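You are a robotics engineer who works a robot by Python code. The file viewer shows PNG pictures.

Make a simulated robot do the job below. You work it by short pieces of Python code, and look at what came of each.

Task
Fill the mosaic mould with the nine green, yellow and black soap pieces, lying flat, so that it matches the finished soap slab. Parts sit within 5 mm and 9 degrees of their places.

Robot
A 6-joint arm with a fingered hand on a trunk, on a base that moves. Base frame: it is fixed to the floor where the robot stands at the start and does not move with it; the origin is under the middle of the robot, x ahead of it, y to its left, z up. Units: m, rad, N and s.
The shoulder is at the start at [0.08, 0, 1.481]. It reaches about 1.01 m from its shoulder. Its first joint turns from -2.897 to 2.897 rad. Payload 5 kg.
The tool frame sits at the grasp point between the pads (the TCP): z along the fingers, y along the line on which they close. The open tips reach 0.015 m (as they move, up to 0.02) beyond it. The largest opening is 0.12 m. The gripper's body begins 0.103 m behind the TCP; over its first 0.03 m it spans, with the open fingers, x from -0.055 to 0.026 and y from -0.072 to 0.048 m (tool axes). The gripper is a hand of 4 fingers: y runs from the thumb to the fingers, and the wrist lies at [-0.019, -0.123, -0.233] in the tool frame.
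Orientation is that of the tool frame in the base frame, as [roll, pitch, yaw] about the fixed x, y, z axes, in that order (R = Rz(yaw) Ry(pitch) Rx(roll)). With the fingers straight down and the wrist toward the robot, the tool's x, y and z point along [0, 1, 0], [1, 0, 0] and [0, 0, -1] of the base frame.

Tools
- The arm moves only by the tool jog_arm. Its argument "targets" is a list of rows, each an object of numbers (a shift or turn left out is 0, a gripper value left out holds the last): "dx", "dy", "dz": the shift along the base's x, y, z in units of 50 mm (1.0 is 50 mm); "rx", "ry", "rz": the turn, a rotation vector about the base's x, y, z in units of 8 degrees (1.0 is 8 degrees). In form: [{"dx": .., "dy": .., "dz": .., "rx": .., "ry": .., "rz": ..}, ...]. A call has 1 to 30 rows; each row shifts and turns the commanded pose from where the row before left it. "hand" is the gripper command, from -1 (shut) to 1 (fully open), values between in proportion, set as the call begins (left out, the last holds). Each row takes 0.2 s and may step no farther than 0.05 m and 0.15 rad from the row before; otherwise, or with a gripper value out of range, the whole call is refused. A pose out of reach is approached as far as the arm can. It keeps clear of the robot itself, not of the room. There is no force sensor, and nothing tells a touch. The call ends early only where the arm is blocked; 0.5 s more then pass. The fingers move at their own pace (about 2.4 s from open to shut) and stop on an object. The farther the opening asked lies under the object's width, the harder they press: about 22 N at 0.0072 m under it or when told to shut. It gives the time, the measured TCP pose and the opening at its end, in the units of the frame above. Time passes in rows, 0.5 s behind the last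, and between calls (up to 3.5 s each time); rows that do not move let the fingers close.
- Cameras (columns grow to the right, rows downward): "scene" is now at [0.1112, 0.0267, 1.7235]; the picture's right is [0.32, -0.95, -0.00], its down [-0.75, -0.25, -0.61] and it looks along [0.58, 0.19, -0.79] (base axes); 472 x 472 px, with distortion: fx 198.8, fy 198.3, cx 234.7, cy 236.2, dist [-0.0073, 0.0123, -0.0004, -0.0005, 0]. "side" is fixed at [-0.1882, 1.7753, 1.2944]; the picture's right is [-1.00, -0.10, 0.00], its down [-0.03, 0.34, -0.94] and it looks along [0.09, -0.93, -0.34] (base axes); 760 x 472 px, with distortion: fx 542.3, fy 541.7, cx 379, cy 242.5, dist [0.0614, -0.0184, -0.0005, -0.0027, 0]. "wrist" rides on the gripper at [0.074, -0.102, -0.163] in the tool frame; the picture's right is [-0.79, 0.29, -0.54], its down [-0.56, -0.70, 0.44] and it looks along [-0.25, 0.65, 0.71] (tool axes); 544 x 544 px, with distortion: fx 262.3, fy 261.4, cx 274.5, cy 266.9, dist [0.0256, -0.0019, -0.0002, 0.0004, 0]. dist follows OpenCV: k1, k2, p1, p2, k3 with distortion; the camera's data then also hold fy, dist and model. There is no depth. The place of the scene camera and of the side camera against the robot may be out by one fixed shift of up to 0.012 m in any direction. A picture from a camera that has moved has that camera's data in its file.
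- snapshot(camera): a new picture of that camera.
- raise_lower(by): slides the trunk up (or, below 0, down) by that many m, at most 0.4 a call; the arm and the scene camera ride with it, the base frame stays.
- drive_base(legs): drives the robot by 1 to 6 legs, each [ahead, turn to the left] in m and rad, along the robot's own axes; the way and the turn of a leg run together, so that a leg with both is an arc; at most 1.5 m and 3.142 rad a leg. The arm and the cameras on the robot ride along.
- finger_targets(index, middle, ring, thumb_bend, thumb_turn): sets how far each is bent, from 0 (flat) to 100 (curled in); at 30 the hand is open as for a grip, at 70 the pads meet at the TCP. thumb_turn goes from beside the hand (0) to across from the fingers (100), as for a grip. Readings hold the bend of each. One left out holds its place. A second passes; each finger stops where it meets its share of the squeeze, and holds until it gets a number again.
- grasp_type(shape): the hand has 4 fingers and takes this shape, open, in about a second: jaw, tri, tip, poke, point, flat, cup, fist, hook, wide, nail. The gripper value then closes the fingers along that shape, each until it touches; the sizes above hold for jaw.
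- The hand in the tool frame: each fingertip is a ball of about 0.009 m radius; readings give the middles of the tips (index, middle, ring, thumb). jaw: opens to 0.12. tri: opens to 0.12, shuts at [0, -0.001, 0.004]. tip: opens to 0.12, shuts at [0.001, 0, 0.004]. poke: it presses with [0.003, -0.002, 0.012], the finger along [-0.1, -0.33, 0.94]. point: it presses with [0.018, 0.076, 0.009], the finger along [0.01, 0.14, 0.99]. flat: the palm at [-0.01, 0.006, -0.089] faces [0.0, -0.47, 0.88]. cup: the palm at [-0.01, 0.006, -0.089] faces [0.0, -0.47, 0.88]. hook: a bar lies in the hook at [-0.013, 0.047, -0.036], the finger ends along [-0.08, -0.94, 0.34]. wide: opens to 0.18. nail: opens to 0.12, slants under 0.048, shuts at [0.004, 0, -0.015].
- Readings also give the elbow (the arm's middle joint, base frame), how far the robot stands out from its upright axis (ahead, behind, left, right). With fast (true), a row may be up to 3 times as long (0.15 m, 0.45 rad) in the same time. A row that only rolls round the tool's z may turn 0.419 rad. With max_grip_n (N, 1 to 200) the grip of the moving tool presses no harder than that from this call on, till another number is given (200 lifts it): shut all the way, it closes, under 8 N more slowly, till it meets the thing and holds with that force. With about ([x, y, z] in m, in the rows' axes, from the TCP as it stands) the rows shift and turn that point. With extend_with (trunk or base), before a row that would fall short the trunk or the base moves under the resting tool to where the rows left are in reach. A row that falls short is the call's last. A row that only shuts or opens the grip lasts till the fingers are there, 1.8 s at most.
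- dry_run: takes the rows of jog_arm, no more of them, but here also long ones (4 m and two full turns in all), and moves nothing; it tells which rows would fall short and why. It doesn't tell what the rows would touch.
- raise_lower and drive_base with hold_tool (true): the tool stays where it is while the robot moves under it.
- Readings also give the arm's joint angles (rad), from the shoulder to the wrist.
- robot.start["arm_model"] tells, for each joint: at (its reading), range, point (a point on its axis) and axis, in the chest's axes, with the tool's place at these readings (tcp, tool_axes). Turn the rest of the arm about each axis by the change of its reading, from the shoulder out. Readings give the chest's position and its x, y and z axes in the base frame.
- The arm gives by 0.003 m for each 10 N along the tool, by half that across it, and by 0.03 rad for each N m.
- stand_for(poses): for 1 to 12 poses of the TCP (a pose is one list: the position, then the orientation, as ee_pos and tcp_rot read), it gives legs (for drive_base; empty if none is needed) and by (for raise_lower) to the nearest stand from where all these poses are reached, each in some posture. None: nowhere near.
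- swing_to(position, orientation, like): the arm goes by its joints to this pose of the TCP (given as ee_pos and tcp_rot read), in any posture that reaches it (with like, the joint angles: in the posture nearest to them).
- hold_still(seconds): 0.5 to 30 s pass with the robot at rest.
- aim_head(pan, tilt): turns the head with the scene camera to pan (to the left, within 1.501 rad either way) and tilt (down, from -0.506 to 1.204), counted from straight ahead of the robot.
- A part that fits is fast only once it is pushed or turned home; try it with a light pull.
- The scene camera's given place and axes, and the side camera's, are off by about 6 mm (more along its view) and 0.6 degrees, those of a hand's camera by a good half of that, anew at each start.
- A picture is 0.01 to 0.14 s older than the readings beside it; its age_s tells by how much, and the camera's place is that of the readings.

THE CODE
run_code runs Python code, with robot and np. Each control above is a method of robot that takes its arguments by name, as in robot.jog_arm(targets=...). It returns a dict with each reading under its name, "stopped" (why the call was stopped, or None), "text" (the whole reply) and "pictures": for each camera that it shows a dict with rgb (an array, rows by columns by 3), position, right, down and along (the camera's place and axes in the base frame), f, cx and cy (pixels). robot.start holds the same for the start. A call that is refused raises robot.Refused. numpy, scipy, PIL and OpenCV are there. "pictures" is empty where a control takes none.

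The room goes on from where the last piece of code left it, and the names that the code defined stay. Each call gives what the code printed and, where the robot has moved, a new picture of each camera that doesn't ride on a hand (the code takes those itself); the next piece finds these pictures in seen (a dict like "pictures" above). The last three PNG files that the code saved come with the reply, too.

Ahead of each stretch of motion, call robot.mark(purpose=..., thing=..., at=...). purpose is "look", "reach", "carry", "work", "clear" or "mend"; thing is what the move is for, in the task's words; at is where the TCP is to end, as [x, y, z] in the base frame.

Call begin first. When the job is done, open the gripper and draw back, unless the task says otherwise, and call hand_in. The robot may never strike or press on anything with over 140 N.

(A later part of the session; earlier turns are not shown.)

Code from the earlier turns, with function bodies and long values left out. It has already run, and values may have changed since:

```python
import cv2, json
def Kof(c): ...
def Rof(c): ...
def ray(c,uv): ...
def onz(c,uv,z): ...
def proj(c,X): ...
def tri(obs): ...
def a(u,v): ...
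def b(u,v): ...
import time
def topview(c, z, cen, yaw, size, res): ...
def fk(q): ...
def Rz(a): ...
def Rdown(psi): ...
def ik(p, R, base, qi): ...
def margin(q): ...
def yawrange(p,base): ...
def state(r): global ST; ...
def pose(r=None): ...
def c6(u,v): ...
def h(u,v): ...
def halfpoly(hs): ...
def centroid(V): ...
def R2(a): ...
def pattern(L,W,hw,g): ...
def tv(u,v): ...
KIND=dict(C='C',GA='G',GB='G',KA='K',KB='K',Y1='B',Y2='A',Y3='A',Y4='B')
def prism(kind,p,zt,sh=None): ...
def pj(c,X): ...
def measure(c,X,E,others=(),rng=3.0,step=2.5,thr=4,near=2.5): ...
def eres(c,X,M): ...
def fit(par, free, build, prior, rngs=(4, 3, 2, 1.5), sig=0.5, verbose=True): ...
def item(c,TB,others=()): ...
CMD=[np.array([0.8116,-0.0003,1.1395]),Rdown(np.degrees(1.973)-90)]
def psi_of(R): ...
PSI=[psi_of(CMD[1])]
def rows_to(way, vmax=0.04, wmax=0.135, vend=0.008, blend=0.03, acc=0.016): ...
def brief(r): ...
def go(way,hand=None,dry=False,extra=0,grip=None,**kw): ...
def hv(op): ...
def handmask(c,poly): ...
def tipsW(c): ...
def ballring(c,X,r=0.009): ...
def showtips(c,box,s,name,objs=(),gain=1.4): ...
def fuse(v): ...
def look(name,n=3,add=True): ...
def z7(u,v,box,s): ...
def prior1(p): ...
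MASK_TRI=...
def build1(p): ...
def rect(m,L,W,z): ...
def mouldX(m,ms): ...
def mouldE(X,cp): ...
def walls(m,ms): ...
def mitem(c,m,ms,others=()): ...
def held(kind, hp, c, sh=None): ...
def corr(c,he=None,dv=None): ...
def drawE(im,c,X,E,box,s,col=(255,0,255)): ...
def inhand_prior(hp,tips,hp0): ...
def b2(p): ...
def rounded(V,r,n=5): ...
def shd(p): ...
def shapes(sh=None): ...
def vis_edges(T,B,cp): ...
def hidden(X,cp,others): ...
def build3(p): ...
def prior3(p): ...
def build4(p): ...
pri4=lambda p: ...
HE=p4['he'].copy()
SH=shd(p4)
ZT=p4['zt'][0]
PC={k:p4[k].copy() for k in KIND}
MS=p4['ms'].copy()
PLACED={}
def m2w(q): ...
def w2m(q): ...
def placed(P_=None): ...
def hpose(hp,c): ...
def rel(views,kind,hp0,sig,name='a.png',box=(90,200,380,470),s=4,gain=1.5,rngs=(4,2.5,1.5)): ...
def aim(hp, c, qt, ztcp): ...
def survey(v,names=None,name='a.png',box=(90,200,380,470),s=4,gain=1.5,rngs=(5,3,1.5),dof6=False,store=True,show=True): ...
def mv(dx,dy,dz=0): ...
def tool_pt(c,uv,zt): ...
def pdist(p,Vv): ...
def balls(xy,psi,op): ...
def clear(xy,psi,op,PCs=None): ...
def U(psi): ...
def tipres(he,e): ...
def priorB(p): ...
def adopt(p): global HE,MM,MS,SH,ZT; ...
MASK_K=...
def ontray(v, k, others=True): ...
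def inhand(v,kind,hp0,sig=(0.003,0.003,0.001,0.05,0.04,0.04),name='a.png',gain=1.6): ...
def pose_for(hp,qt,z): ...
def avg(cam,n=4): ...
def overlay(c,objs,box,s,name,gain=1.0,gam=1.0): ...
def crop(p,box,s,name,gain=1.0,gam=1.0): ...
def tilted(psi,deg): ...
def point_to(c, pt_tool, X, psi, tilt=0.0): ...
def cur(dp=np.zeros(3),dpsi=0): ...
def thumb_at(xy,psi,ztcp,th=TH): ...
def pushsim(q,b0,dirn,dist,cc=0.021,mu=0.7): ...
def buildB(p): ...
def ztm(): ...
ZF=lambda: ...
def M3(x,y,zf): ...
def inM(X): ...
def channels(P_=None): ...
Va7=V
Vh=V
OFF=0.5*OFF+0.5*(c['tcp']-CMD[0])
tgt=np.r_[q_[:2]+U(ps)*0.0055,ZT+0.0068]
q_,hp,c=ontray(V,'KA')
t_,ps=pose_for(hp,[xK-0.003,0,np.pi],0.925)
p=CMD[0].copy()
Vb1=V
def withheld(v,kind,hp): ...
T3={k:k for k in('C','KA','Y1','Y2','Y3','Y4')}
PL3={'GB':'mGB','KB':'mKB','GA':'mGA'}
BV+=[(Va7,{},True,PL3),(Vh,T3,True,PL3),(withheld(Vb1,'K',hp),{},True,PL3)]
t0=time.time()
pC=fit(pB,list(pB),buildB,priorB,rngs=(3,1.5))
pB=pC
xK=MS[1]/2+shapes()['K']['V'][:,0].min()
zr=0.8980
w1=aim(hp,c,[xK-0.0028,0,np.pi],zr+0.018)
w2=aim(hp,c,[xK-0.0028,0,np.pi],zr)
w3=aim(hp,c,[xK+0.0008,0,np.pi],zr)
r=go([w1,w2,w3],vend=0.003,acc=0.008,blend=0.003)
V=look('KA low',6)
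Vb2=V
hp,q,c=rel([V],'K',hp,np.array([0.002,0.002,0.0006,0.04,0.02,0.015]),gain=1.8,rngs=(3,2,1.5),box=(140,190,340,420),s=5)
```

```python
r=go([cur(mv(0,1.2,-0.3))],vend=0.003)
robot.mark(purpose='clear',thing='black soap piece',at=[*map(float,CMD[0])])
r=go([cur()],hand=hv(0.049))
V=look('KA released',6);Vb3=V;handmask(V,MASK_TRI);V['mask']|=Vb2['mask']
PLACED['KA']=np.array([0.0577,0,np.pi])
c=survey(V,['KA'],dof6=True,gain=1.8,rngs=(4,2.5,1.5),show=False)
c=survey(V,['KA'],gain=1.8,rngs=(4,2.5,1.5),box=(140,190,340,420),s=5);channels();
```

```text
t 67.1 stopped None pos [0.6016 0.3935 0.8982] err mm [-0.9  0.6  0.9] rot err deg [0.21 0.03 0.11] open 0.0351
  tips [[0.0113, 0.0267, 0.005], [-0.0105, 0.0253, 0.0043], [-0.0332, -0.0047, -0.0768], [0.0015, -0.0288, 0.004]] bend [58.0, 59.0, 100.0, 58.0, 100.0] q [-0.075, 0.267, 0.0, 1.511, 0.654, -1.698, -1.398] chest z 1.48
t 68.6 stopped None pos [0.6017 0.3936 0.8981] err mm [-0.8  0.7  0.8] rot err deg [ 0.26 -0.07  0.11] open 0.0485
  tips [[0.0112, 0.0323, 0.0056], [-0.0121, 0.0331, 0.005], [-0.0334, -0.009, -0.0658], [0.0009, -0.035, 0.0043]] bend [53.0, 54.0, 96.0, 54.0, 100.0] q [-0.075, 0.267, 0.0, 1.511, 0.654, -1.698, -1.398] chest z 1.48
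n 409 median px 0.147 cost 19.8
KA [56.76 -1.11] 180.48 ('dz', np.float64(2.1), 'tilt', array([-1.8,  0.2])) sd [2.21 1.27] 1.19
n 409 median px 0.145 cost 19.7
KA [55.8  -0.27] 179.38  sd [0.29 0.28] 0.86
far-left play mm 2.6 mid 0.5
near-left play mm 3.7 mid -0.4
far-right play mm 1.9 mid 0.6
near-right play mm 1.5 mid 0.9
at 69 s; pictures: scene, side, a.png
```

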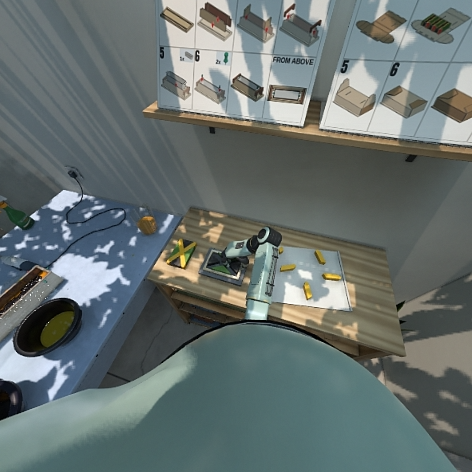

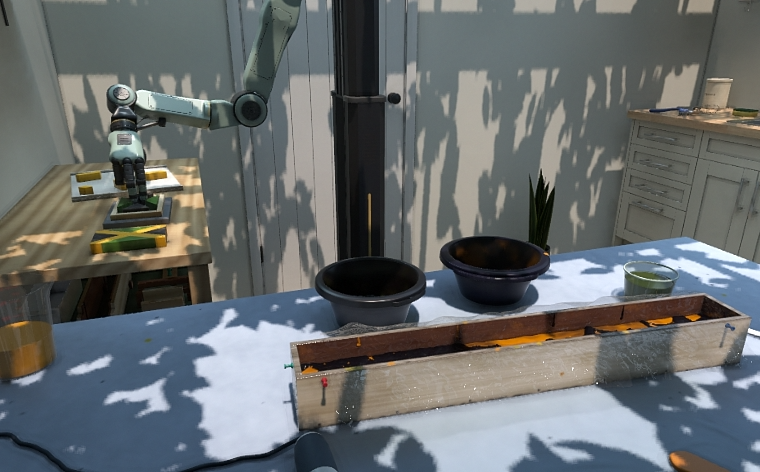

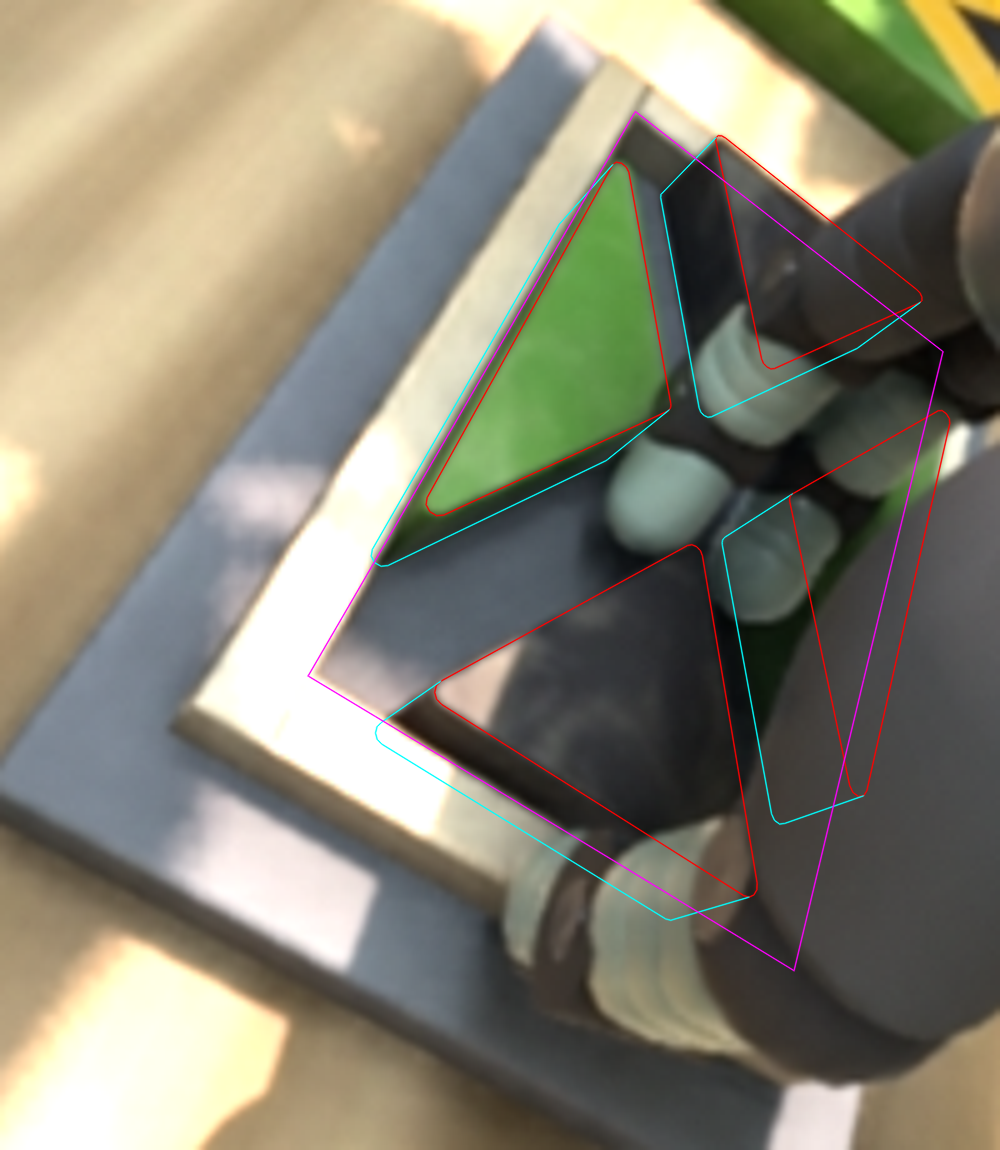

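```python
robot.mark(purpose='work',thing='black soap piece',at=[*map(float,CMD[0]+mv(7.8,0))])
r=go([cur(mv(7.8,0,-0.5))],vend=0.002,acc=0.004)
mk=V['mask'];V=look('KA seated',6);Vb4=V;V['mask']=mk
PLACED['KA']=np.array([0.0575,0,np.pi])
c=survey(V,['KA'],gain=1.8,rngs=(3,2.5,1.5),box=(140,190,340,420),s=5);channels();
```

```text
t 69.4 stopped None pos [0.6051 0.3871 0.8966] err mm [-0.5  1.3 -0.2] rot err deg [ 0.36 -0.03  0.11] open 0.0491
  tips [[0.0106, 0.0349, 0.0048], [-0.0125, 0.0335, 0.0049], [-0.0334, -0.009, -0.0658], [0.0009, -0.035, 0.0043]] bend [52.0, 53.0, 95.0, 54.0, 100.0] q [-0.059, 0.267, 0.0, 1.508, 0.658, -1.705, -1.412] chest z 1.48
n 376 median px 0.135 cost 18.0
KA [57.55  0.33] 179.96  sd [0.27 0.32] 0.87
far-left play mm 2.6 mid 0.5
near-left play mm 3.7 mid -0.4
far-right play mm 2.6 mid 0.3
near-right play mm 3.2 mid 0.0
at 69 s; pictures: scene, side, a.png
```

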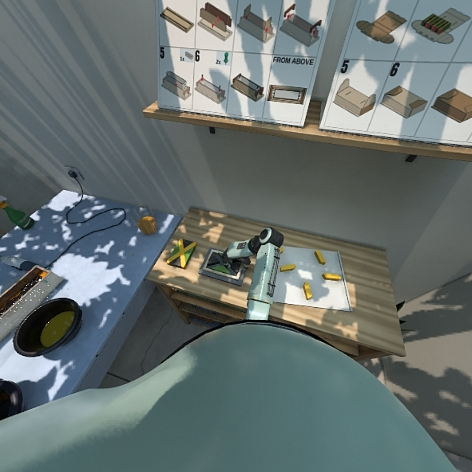

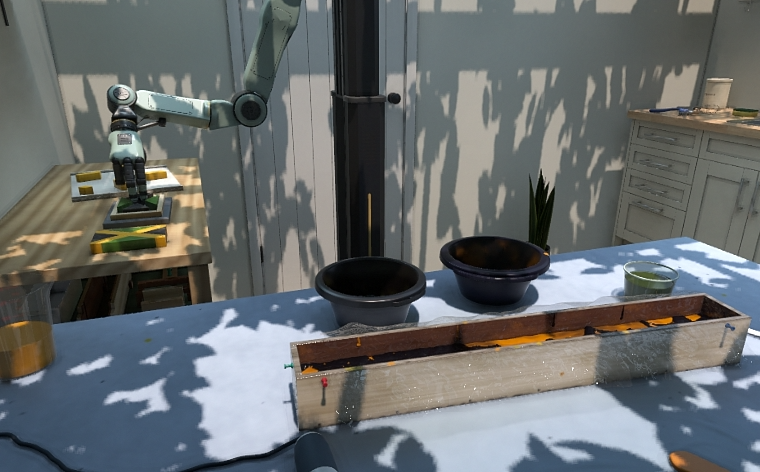

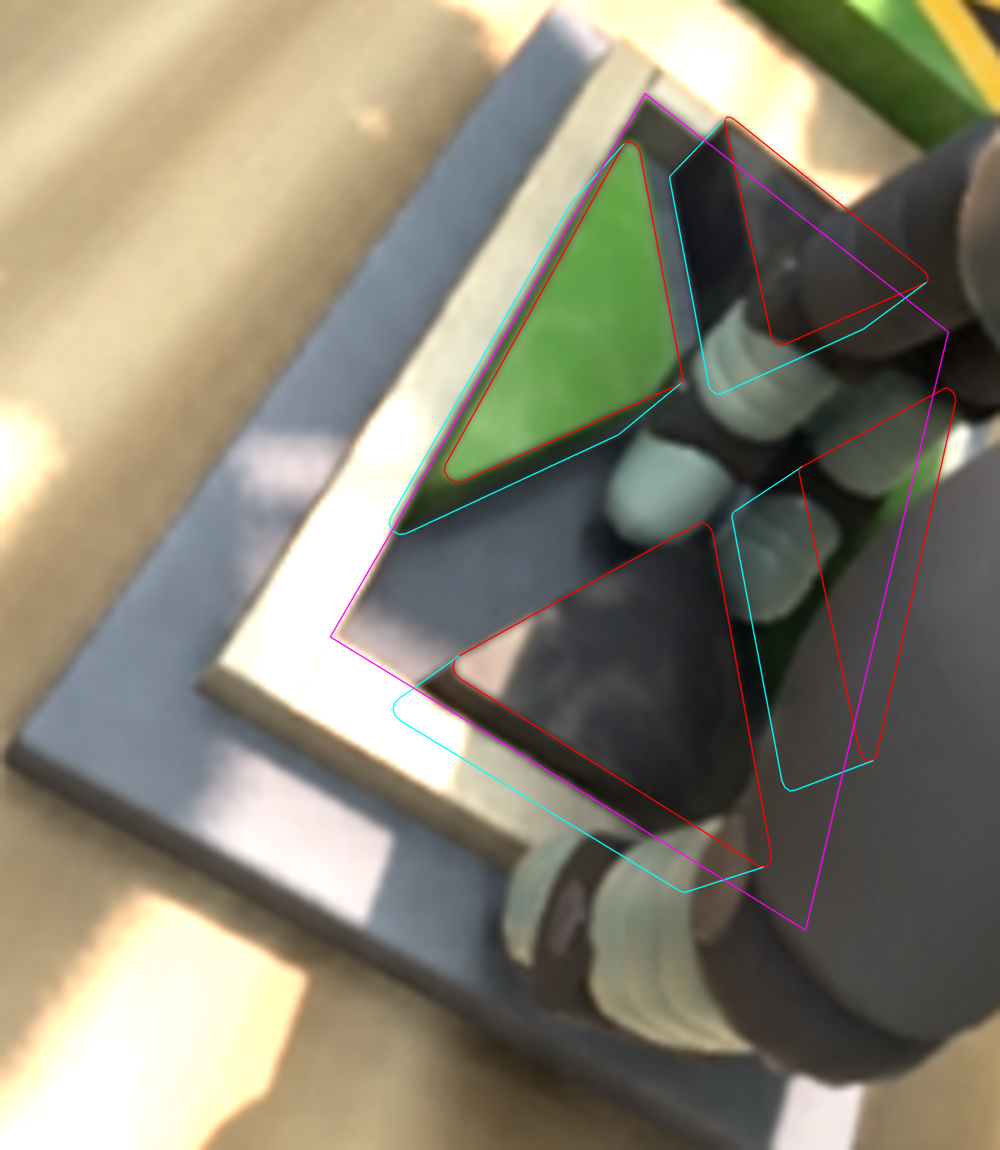

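```python
OFF=np.array([-0.0003,0.0003,-0.0002])
def bar_grasp(q,ps,z): return np.r_[q[:2]+U(ps)*0.0016,z]
ps=np.degrees(PC['Y4'][2])+90;tgt=bar_grasp(PC['Y4'],ps,ZT+0.04)
robot.mark(purpose='reach',thing='yellow soap piece',at=[*map(float,tgt[:2]),float(ZT+0.008)])
p=CMD[0].copy()
r=go([(p+mv(-6,0,0),PSI[0]),(p+mv(-6,0,50),PSI[0]),(tgt+[-0.02,0.025,0.025],ps+5),(tgt-OFF,ps)],blend=0.03,acc=0.007)
V=look('Y4 hover');handmask(V,MASK_TRI);V['mask']|=mk;Vh=V
q_,hp_,c=ontray(V,'Y4')
showtips(c,(0,0,544,544),2,'a.png',[prism(KIND[k],PC[k],ZT) for k in PC]+list(placed().values()),1.0)
```

```text
t 73.1 stopped None pos [0.765  0.2057 0.9164] err mm [-0.2  0.8  0.1] rot err deg [0.26 0.08 0.22] open 0.0485
  tips [[0.0109, 0.0333, 0.0055], [-0.012, 0.0324, 0.0049], [-0.0334, -0.009, -0.0658], [0.0009, -0.035, 0.0043]] bend [54.0, 54.0, 95.0, 54.0, 100.0] q [0.328, 0.216, 0.0, 1.637, 0.452, -1.388, -0.764] chest z 1.48
n 291 median px 0.082 cost 6.7
Y4 [ 0.7636  0.2041 -0.7109] moved mm [-0.2  0.1] deg -0.0 hp [-0.8 -2.1 40.4] -90.2 act-cmd [-0.7  1.2  0.2]
at 73 s; pictures: scene, side, a.png
```

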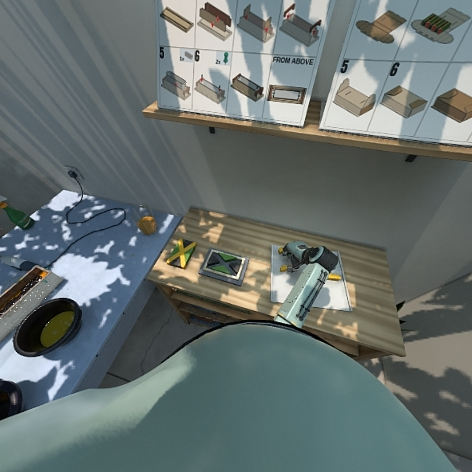

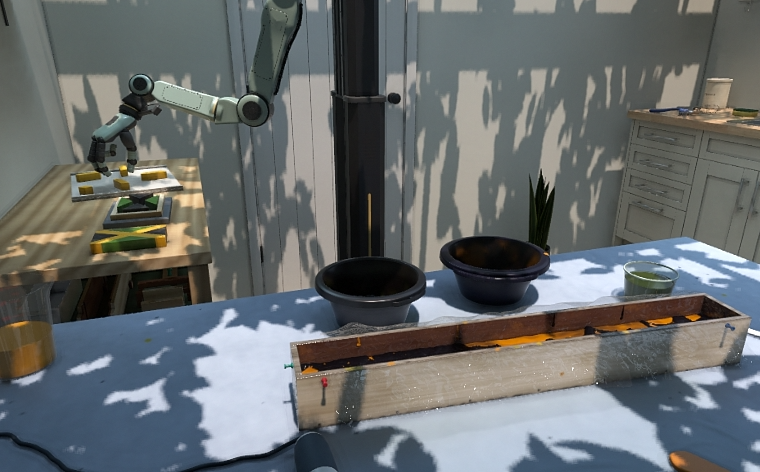

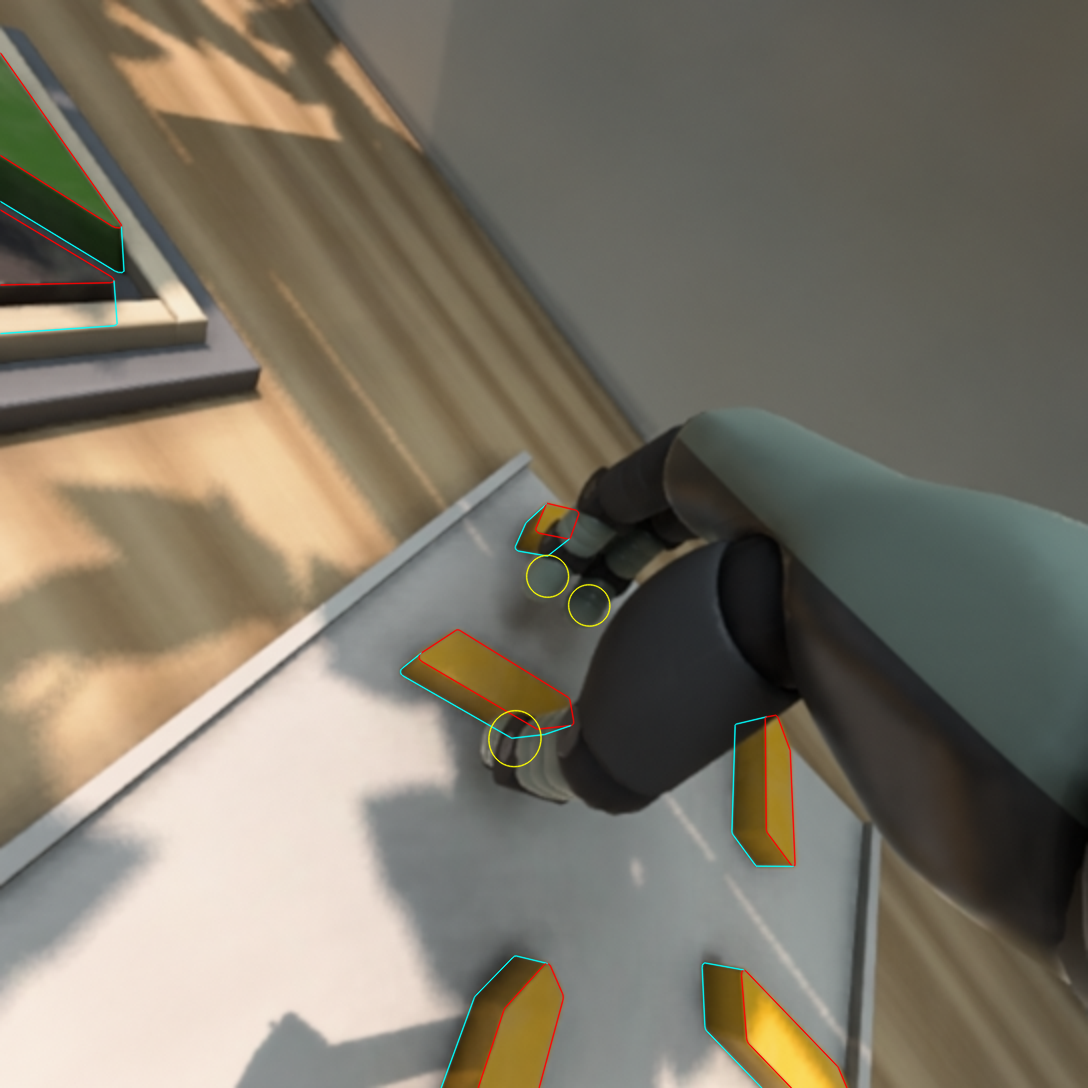

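```python
MASK_B=np.array([(680,400),(575,490),(528,555),(506,596),(512,612),(548,628),(570,642),(590,650),(575,682),(540,676),(500,680),(488,728),(520,768),(600,802),(660,792),(790,715),(860,880),(1088,1000),(1088,400)])/2
def grip_bar(k,q_,c,ps,dz=0.0082):
    global OFF
    PC[k]=q_;OFF=0.5*OFF+0.5*(c['tcp']-CMD[0])
    tgt=np.r_[q_[:2]+U(ps)*0.0010,ZT+dz]
    r=go([(tgt-OFF,ps)],vend=0.006,hand=hv(0.036) if abs(ST['opening']-0.036)>0.005 else None)
    r=go([cur()],hand=-1,grip=8)
    V=look(k+' gripped',add=False);handmask(V,MASK_B)
    q_,hp,c=ontray(V,k)
    showtips(c,(200,260,330,390),8,'b.png',[prism(KIND[k],q_,ZT)],1.3)
    return V,q_,hp,c
Vg,q_,hp,c=grip_bar('Y4',q_,c,np.degrees(q_[2])+90)
```

```text
t 74.1 stopped None pos [0.7643 0.2057 0.8848] err mm [-0.5  1.6  0.5] rot err deg [ 0.19 -0.01  0.24] open 0.0361
  tips [[0.0106, 0.0269, 0.0048], [-0.0125, 0.0267, 0.0043], [-0.0333, -0.0078, -0.0648], [0.0001, -0.027, 0.0031]] bend [58.0, 59.0, 95.0, 58.0, 100.0] q [0.33, 0.204, 0.0, 1.559, 0.463, -1.306, -0.808] chest z 1.48
t 75.6 stopped None pos [0.7643 0.2055 0.885 ] err mm [-0.5  1.4  0.7] rot err deg [ 0.19 -0.01  0.24] open 0.0184
  tips [[0.011, 0.0174, 0.0063], [-0.0106, 0.0167, 0.0053], [-0.0328, -0.0079, -0.0678], [-0.0003, -0.0191, 0.0026]] bend [64.0, 65.0, 96.0, 63.0, 100.0] q [0.33, 0.204, 0.0, 1.56, 0.463, -1.306, -0.808] chest z 1.48
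n 265 median px 0.088 cost 4.5
Y4 [ 0.7633  0.2033 -0.7141] moved mm [-0.4 -0.8] deg -0.2 hp [-0.6 -1.5  8.9] -90.4 act-cmd [-1.   0.7  0.7]
at 76 s; pictures: scene, side, b.png
```

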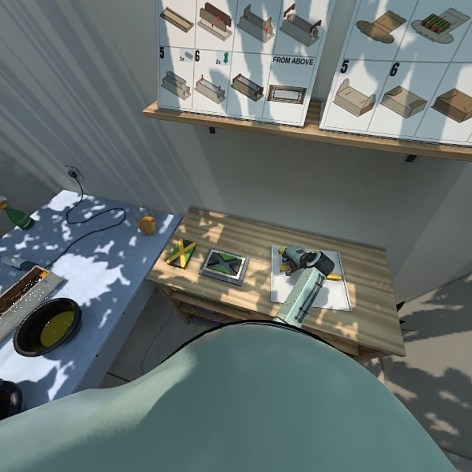

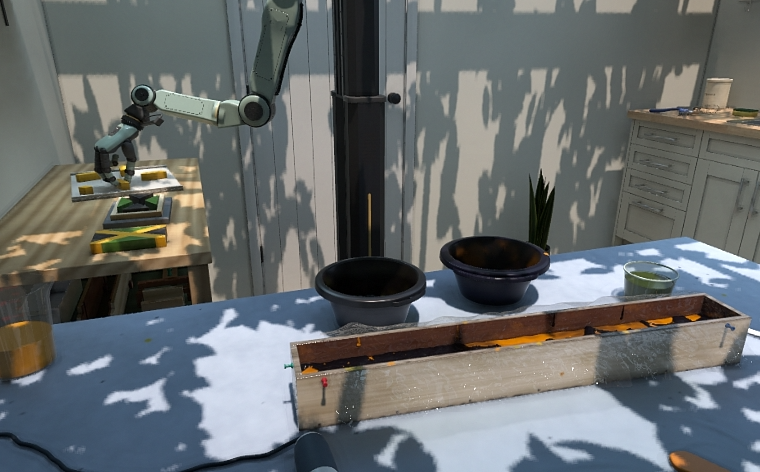

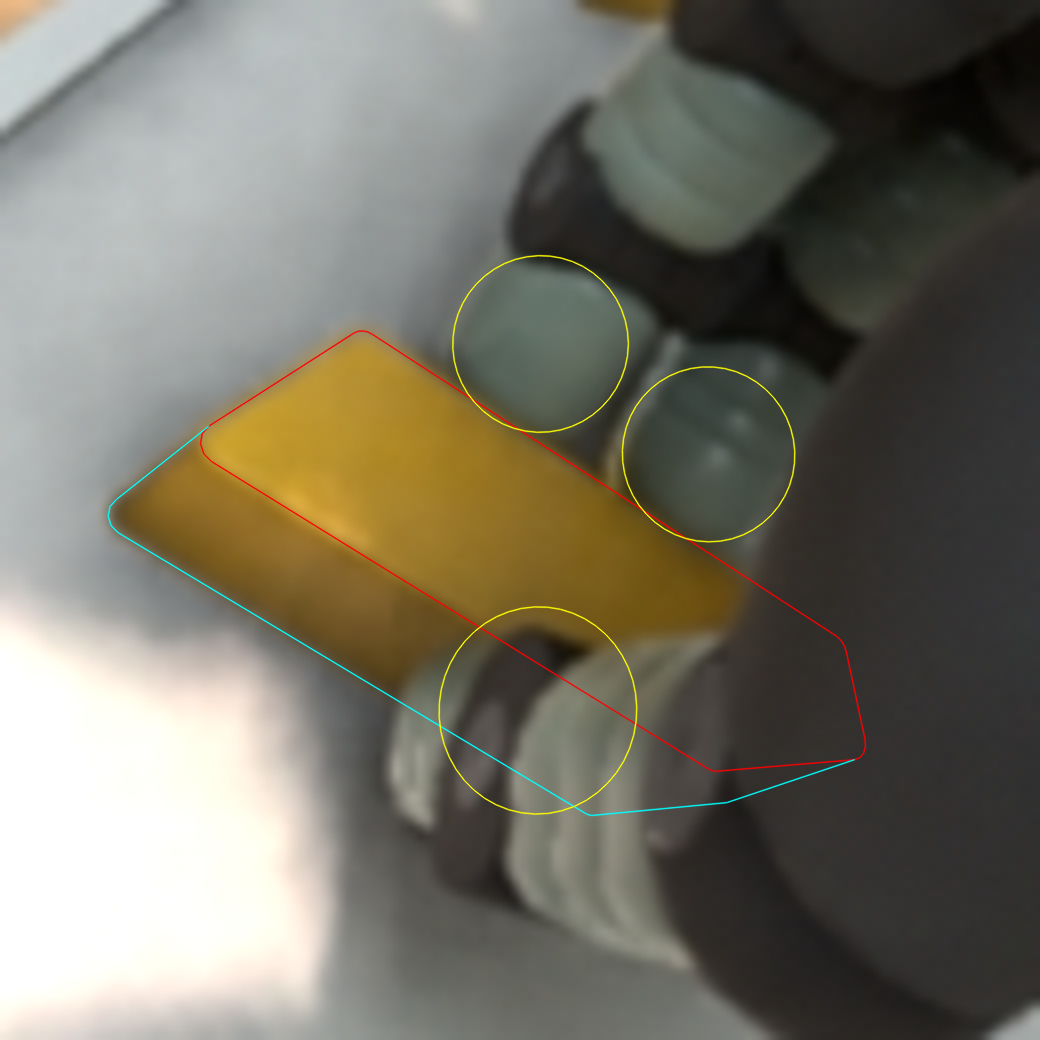

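```python
def bar_target(nm,kind,inset=0.0,corner=False):
    import io,contextlib
    with contextlib.redirect_stdout(io.StringIO()):ch=channels()[nm]
    a_=np.arctan2(ch['ax'][1],ch['ax'][0]);V0=shapes()[kind]['V0'];Vr=shapes()[kind]['V']@R2(a_).T
    sx,sy=np.sign(ch['ax']);pc=np.array([sx*(MS[1]/2-(sx*Vr[:,0]).max()),sy*(MS[2]/2-(sy*Vr[:,1]).max())])
    if corner:return np.r_[pc,a_]
    lat=(Vr@ch['n']);mid=ch['mid']-(lat.max()+lat.min())/2
    return np.r_[ch['ax']*(pc@ch['ax']-inset)+ch['n']*mid,a_]
print(bar_target('near-right','B'),bar_target('near-right','B',corner=True))
qt=bar_target('near-right','B',0.003)
t_,ps=pose_for(hp,qt,ztm()+0.0315+0.007);print(t_,ps)
robot.mark(purpose='carry',thing='yellow soap piece',at=[*map(float,t_[:2]),0.908])
r=go([cur([0,0,0.012])],acc=0.008)
V=look('Y4 lifted',add=False);handmask(V,MASK_B)
hp1=inhand(V,'B',hp,sig=(0.003,0.003,0.0015,0.05,0.06,0.06),name='b.png')
if np.abs(hp1[:3]-hp[:3]).max()<0.002 and np.abs(hp1[4:]).max()<0.05:
    del PC['Y4'];p=CMD[0].copy()
    r=go([(p+[0,0,0.05],PSI[0]-3),(t_+[0.008,-0.012,0.022],ps+2),(t_-OFF,ps)],blend=0.035,acc=0.012)
    V=look('Y4 over slot',6);handmask(V,MASK_B);Vy1=V
    hp,q,c=rel([V],'B',hp,np.array([0.002,0.002,0.001,0.04,0.04,0.03]),gain=1.6,rngs=(4,2,1.5),box=(120,200,340,420),s=5)
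```

```text
[ 0.0415 -0.0254 -0.5485] [ 0.0413 -0.0258 -0.5485]
[0.5755 0.3976 0.9248] -7.97330746006952
t 76.5 stopped None pos [0.7634 0.2045 0.897 ] err mm [-1.4  0.4  0.7] rot err deg [ 0.19 -0.01  0.24] open 0.0183
  tips [[0.0114, 0.0167, 0.0057], [-0.0109, 0.0171, 0.0043], [-0.0333, -0.0069, -0.0759], [-0.0003, -0.0191, 0.0026]] bend [65.0, 65.0, 100.0, 63.0, 100.0] q [0.33, 0.206, 0.0, 1.592, 0.459, -1.337, -0.792] chest z 1.48
n 59 median px 0.109 cost 2.8
hp [-0.3 -1.   8.9] [-90.1   1.3  -0.5]
t 79.3 stopped None pos [0.5764 0.3978 0.9241] err mm [ 0.4  0.9 -0.7] rot err deg [-0.03 -0.2   0.25] open 0.0183
  tips [[0.0114, 0.0167, 0.0057], [-0.0109, 0.0171, 0.0043], [-0.0339, -0.0044, -0.0779], [-0.0003, -0.0191, 0.0026]] bend [65.0, 65.0, 100.0, 63.0, 100.0] q [-0.597, 0.052, 0.0, 1.869, -0.581, -1.607, 1.018] chest z 1.48
n 825 median px 0.151 cost 47.7
hp mm [ 0.4 -1.4  8.7] deg [-89.7   0.4  -0.1] sd [0.3 0.6 0.9] [0.9 0.8 1.3] dv [ 0.9 -0.6 -0.4  1.4 -1.  -0.2]
in mould frame mm [ 39.28 -22.17] yaw -30.47 bottom over floor 31.3 31.4 act-cmd [ 0.8  0.1 -0.2]
tips in mould frame [array([39.1, -1. , 48. ]), array([ 58.4, -12.1,  49.4]), array([ 30.8, -37.8,  51. ])] (z: ball bottom over floor)
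at 79 s; pictures: scene, side, b.png, a.png
```

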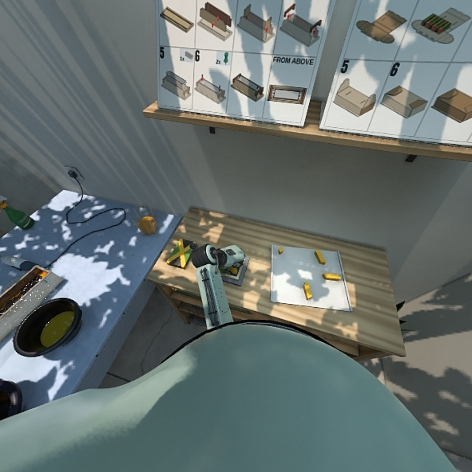

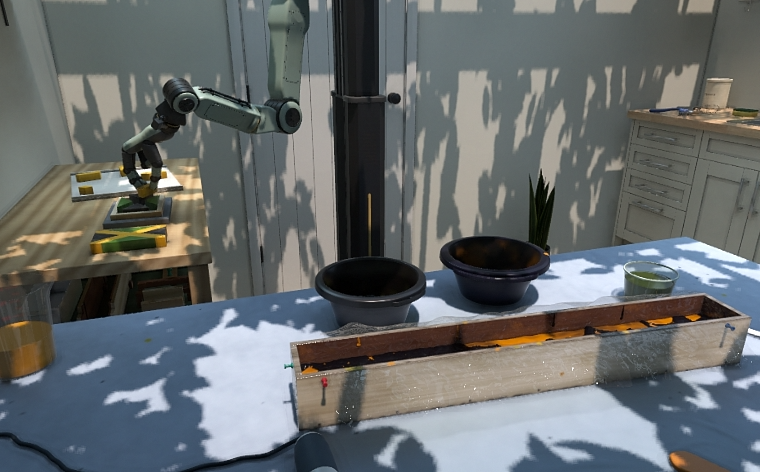

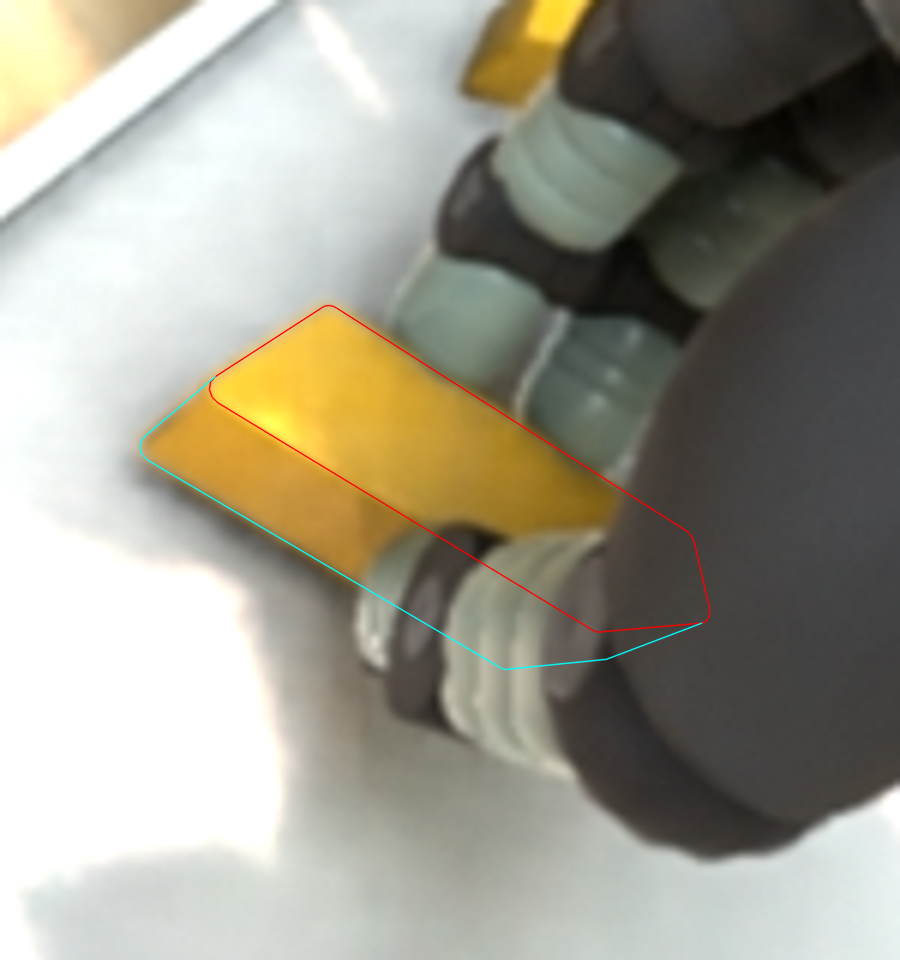

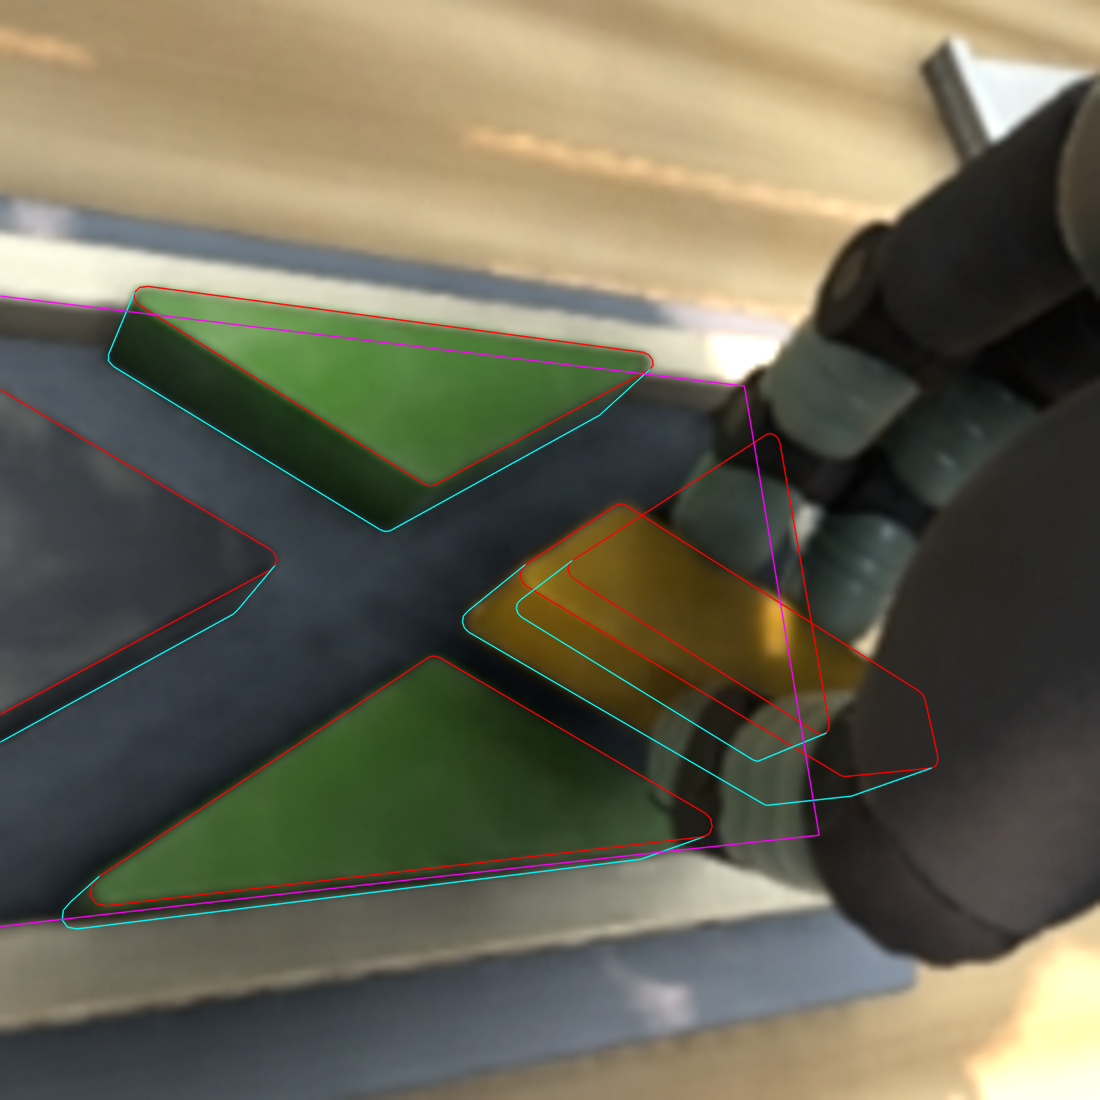

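```python
Vh.pop('dv',None);survey(Vh,['KA'],store=False,show=False,rngs=(3,2))
def status(nm,kind,hp,c):
    import io,contextlib
    with contextlib.redirect_stdout(io.StringIO()):ch=channels()[nm]
    T,B=held(kind,hp,c);Bm=np.array([inM(x) for x in B]);lat=Bm[:,:2]@ch['n'];hwid=(ch['play']/2+SH['hw']-SH['g'])*1000
    sx,sy=np.sign(ch['ax'])
    o=(ch['mid']*1000+hwid-lat.max(),lat.min()-(ch['mid']*1000-hwid),MS[1]*500-(sx*Bm[:,0]).max(),MS[2]*500-(sy*Bm[:,1]).max(),Bm[:,2].min())
    print('gap to green %.1f, to black %.1f, to end wall %.1f, to long wall %.1f, bottom over floor %.1f'%o);return o
status('near-right','B',hp,c)
w=aim(hp,c,qt,ztm()+hp[2]+SH['H']+0.0012)
r=go([w],vend=0.003,acc=0.005)
V=look('Y4 mouth',4);handmask(V,MASK_B);Vy2=V
hp,q,c=rel([V],'B',hp,np.array([0.001,0.001,0.0005,0.02,0.02,0.015]),gain=1.6,rngs=(2.5,1.5),box=(120,200,340,420),s=5)
status('near-right','B',hp,c);
```

```text
n 485 median px 0.113 cost 13.0
KA [57.44 -0.12] 179.89  sd [0.29 0.25] 0.89
gap to green 2.5, to black -0.4, to end wall 1.7, to long wall 3.8, bottom over floor 29.6
t 80.0 stopped None pos [0.5742 0.3973 0.9186] err mm [-0.2  0.8 -0.4] rot err deg [0.14 0.19 0.34] open 0.0183
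  tips [[0.0114, 0.0167, 0.0057], [-0.0109, 0.0171, 0.0043], [-0.0339, -0.0044, -0.0779], [-0.0003, -0.0191, 0.0026]] bend [65.0, 65.0, 100.0, 63.0, 100.0] q [-0.6, 0.051, 0.0, 1.857, -0.581, -1.604, 1.042] chest z 1.48
n 825 median px 0.151 cost 48.1
hp mm [ 0.4 -1.3  8.7] deg [-89.6   0.5  -0. ] sd [0.3 0.3 0.5] [0.6 0.7 0.8] dv [ 1.1 -0.1 -0.3  1.9 -0.4  0.7]
in mould frame mm [ 38.23 -23.61] yaw -31.23 bottom over floor 25.2 25.7 act-cmd [ 0.6  0.8 -0.3]
tips in mould frame [array([38.3, -2.5, 42. ]), array([ 57.5, -13.8,  43.3]), array([ 29.6, -39.1,  45.1])] (z: ball bottom over floor)
gap to green 1.0, to black 2.0, to end wall 3.1, to long wall 2.1, bottom over floor 23.5
at 80 s; pictures: scene, side, a.png
```

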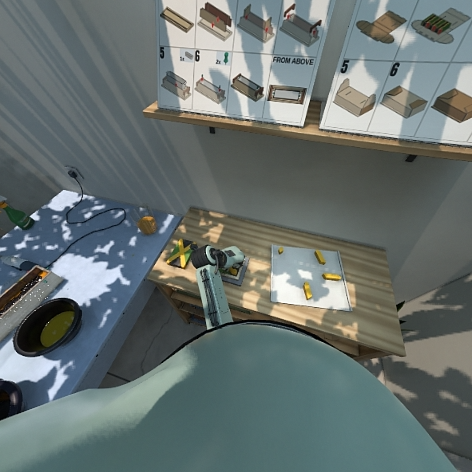

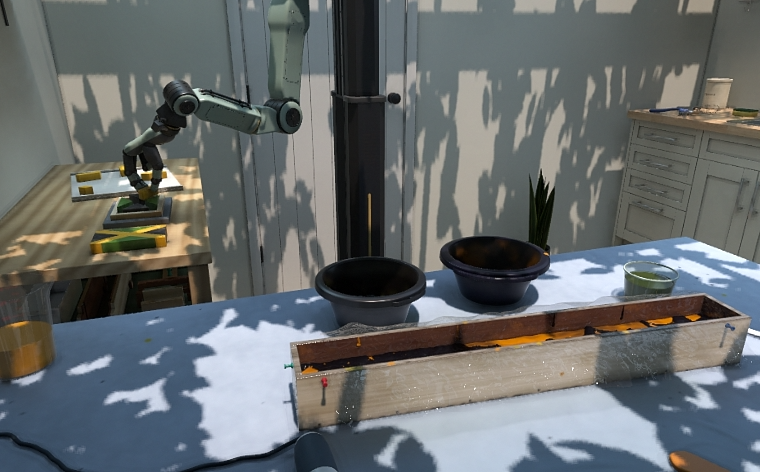

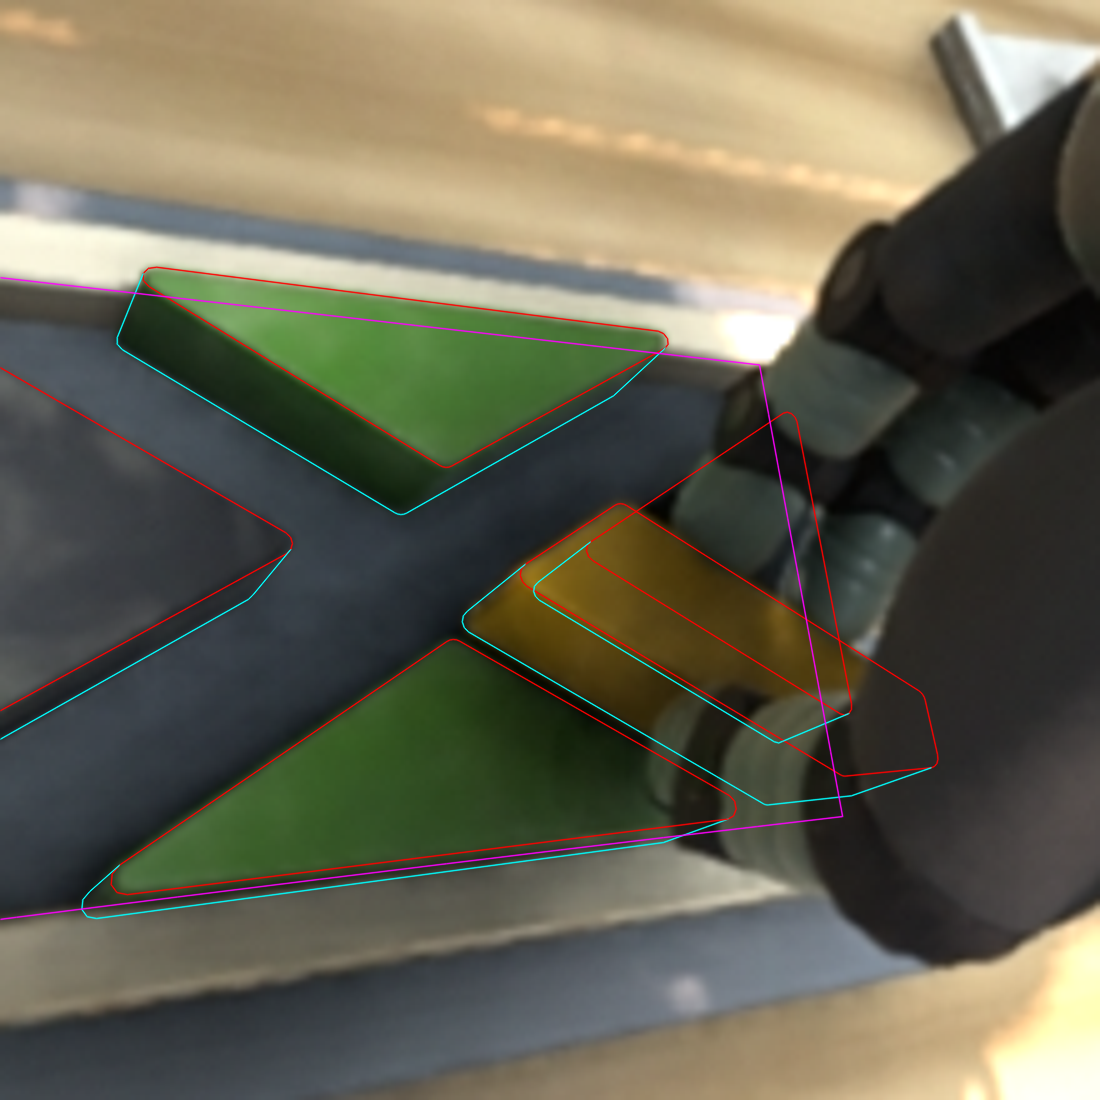

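```python
PLACED['KA']=np.array([0.0575,0.0001,np.pi])
zr=ztm()+0.0212
w1=aim(hp,c,bar_target('near-right','B',0.003),zr);w2=aim(hp,c,bar_target('near-right','B',0.0003),zr)
r=go([w1,w2],vend=0.002,acc=0.003,vmax=0.006,wmax=0.03,blend=0.002)
V=look('Y4 in',4);handmask(V,MASK_B);Vy3=V
hp,q,c=rel([V],'B',hp,np.array([0.001,0.001,0.0005,0.02,0.03,0.015]),gain=1.6,rngs=(2.5,1.5),box=(120,200,340,420),s=5)
status('near-right','B',hp,c);
```

```text
t 81.3 stopped None pos [0.5745 0.3941 0.9082] err mm [0.3 1.  0.4] rot err deg [0.07 0.08 0.14] open 0.0183
  tips [[0.0114, 0.0167, 0.0057], [-0.0109, 0.0171, 0.0043], [-0.0339, -0.0044, -0.0779], [-0.0003, -0.0191, 0.0026]] bend [65.0, 65.0, 100.0, 63.0, 100.0] q [-0.597, 0.04, 0.0, 1.836, -0.581, -1.581, 1.066] chest z 1.48
n 876 median px 0.153 cost 59.0
hp mm [ 0.5 -1.2  8.6] deg [-89.4   0.3  -0.1] sd [0.3 0.3 0.5] [0.7 1.2 0.8] dv [ 0.3 -0.1 -0.7  2.3 -1.1 -0.1]
in mould frame mm [ 41.26 -25.06] yaw -31.49 bottom over floor 13.9 14.3 act-cmd [ 0.5  0.8 -0.5]
tips in mould frame [array([41.6, -4.1, 30.6]), array([ 60.7, -15.7,  31.9]), array([ 32.4, -40.7,  33.7])] (z: ball bottom over floor)
gap to green 1.5, to black 1.4, to end wall 0.1, to long wall 0.6, bottom over floor 12.1
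at 81 s; pictures: scene, side, a.png
```

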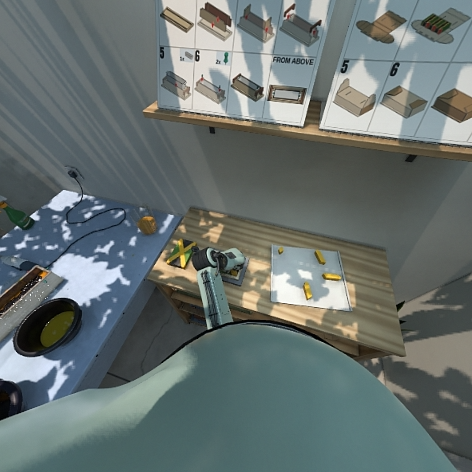

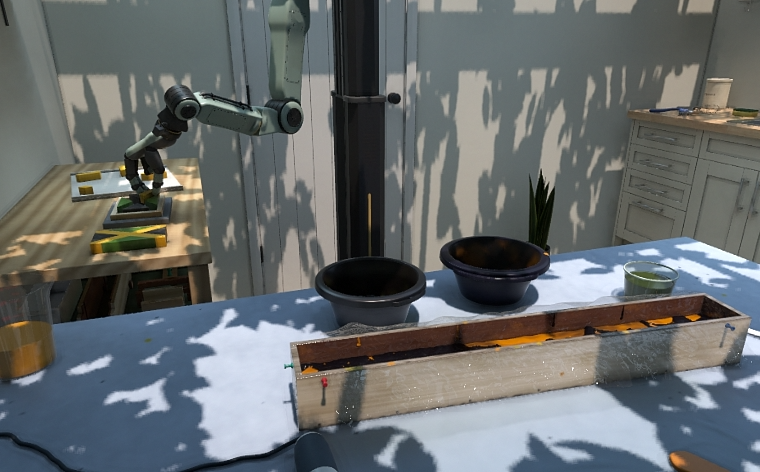

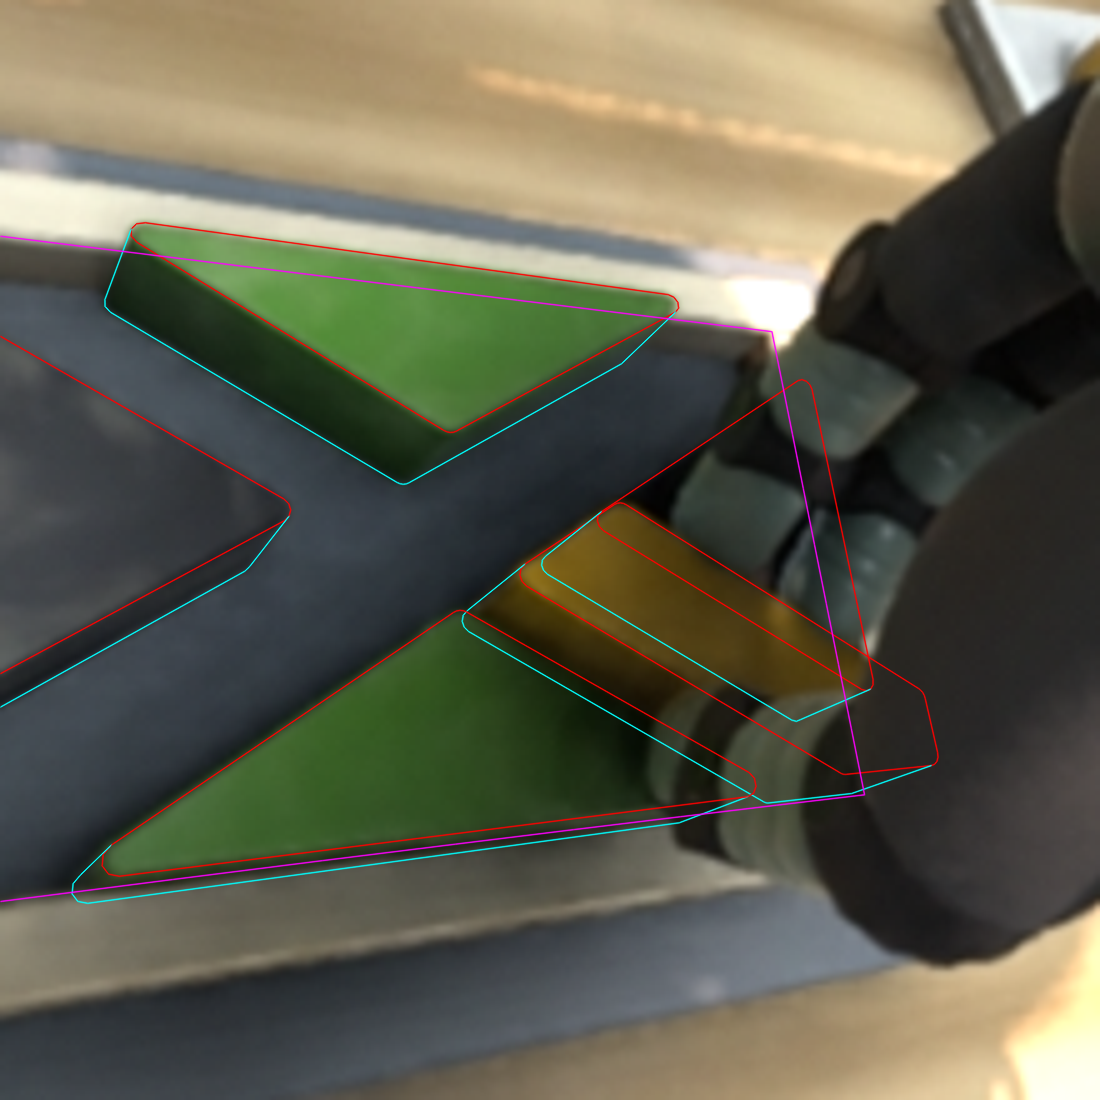

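```python
MASK_O36=np.array([(680,400),(575,480),(528,548),(512,590),(522,612),(556,615),(565,640),(590,645),(577,692),(540,692),(495,700),(482,745),(520,788),(600,815),(665,800),(790,715),(860,880),(1088,1000),(1088,400)])/2
robot.mark(purpose='clear',thing='yellow soap piece',at=[*map(float,CMD[0])])
r=go([cur()],hand=hv(0.036))
V=look('Y4 released',6);Vy4=V;handmask(V,MASK_O36)
PLACED['Y4']=q.copy()
c=survey(V,['Y4'],dof6=True,gain=1.8,rngs=(4,2.5,1.5),show=False)
c=survey(V,['Y4','GA'],gain=1.8,rngs=(4,2.5,1.5),box=(120,200,340,420),s=5);channels();
crop(c,(170,260,320,400),7,'b.png',2.2,0.8)
```

```text
t 82.7 stopped None pos [0.5745 0.3941 0.9081] err mm [0.3 1.  0.3] rot err deg [0.07 0.08 0.14] open 0.0353
  tips [[0.0122, 0.0276, 0.0054], [-0.011, 0.0269, 0.0051], [-0.0333, -0.0066, -0.0675], [0.0, -0.0278, 0.0026]] bend [58.0, 58.0, 96.0, 58.0, 100.0] q [-0.599, 0.04, 0.0, 1.836, -0.581, -1.581, 1.066] chest z 1.48
n 884 median px 0.145 cost 58.8
Y4 [ 38.71 -23.45] -31.61 ('dz', np.float64(-1.9), 'tilt', array([2.1, 0.5])) sd [2.26 1.66] 2.03
n 882 median px 0.146 cost 57.6
Y4 [ 38.03 -24.14] -32.36  sd [0.27 0.2 ] 0.42
GA [ -0.5  -35.56] 90.4  sd [0.22 0.13] 0.25
far-left play mm 2.6 mid 0.5
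near-left play mm 3.7 mid -0.4
far-right play mm 2.8 mid 0.2
near-right play mm 3.1 mid 0.1
at 83 s; pictures: scene, side, a.png, b.png
```

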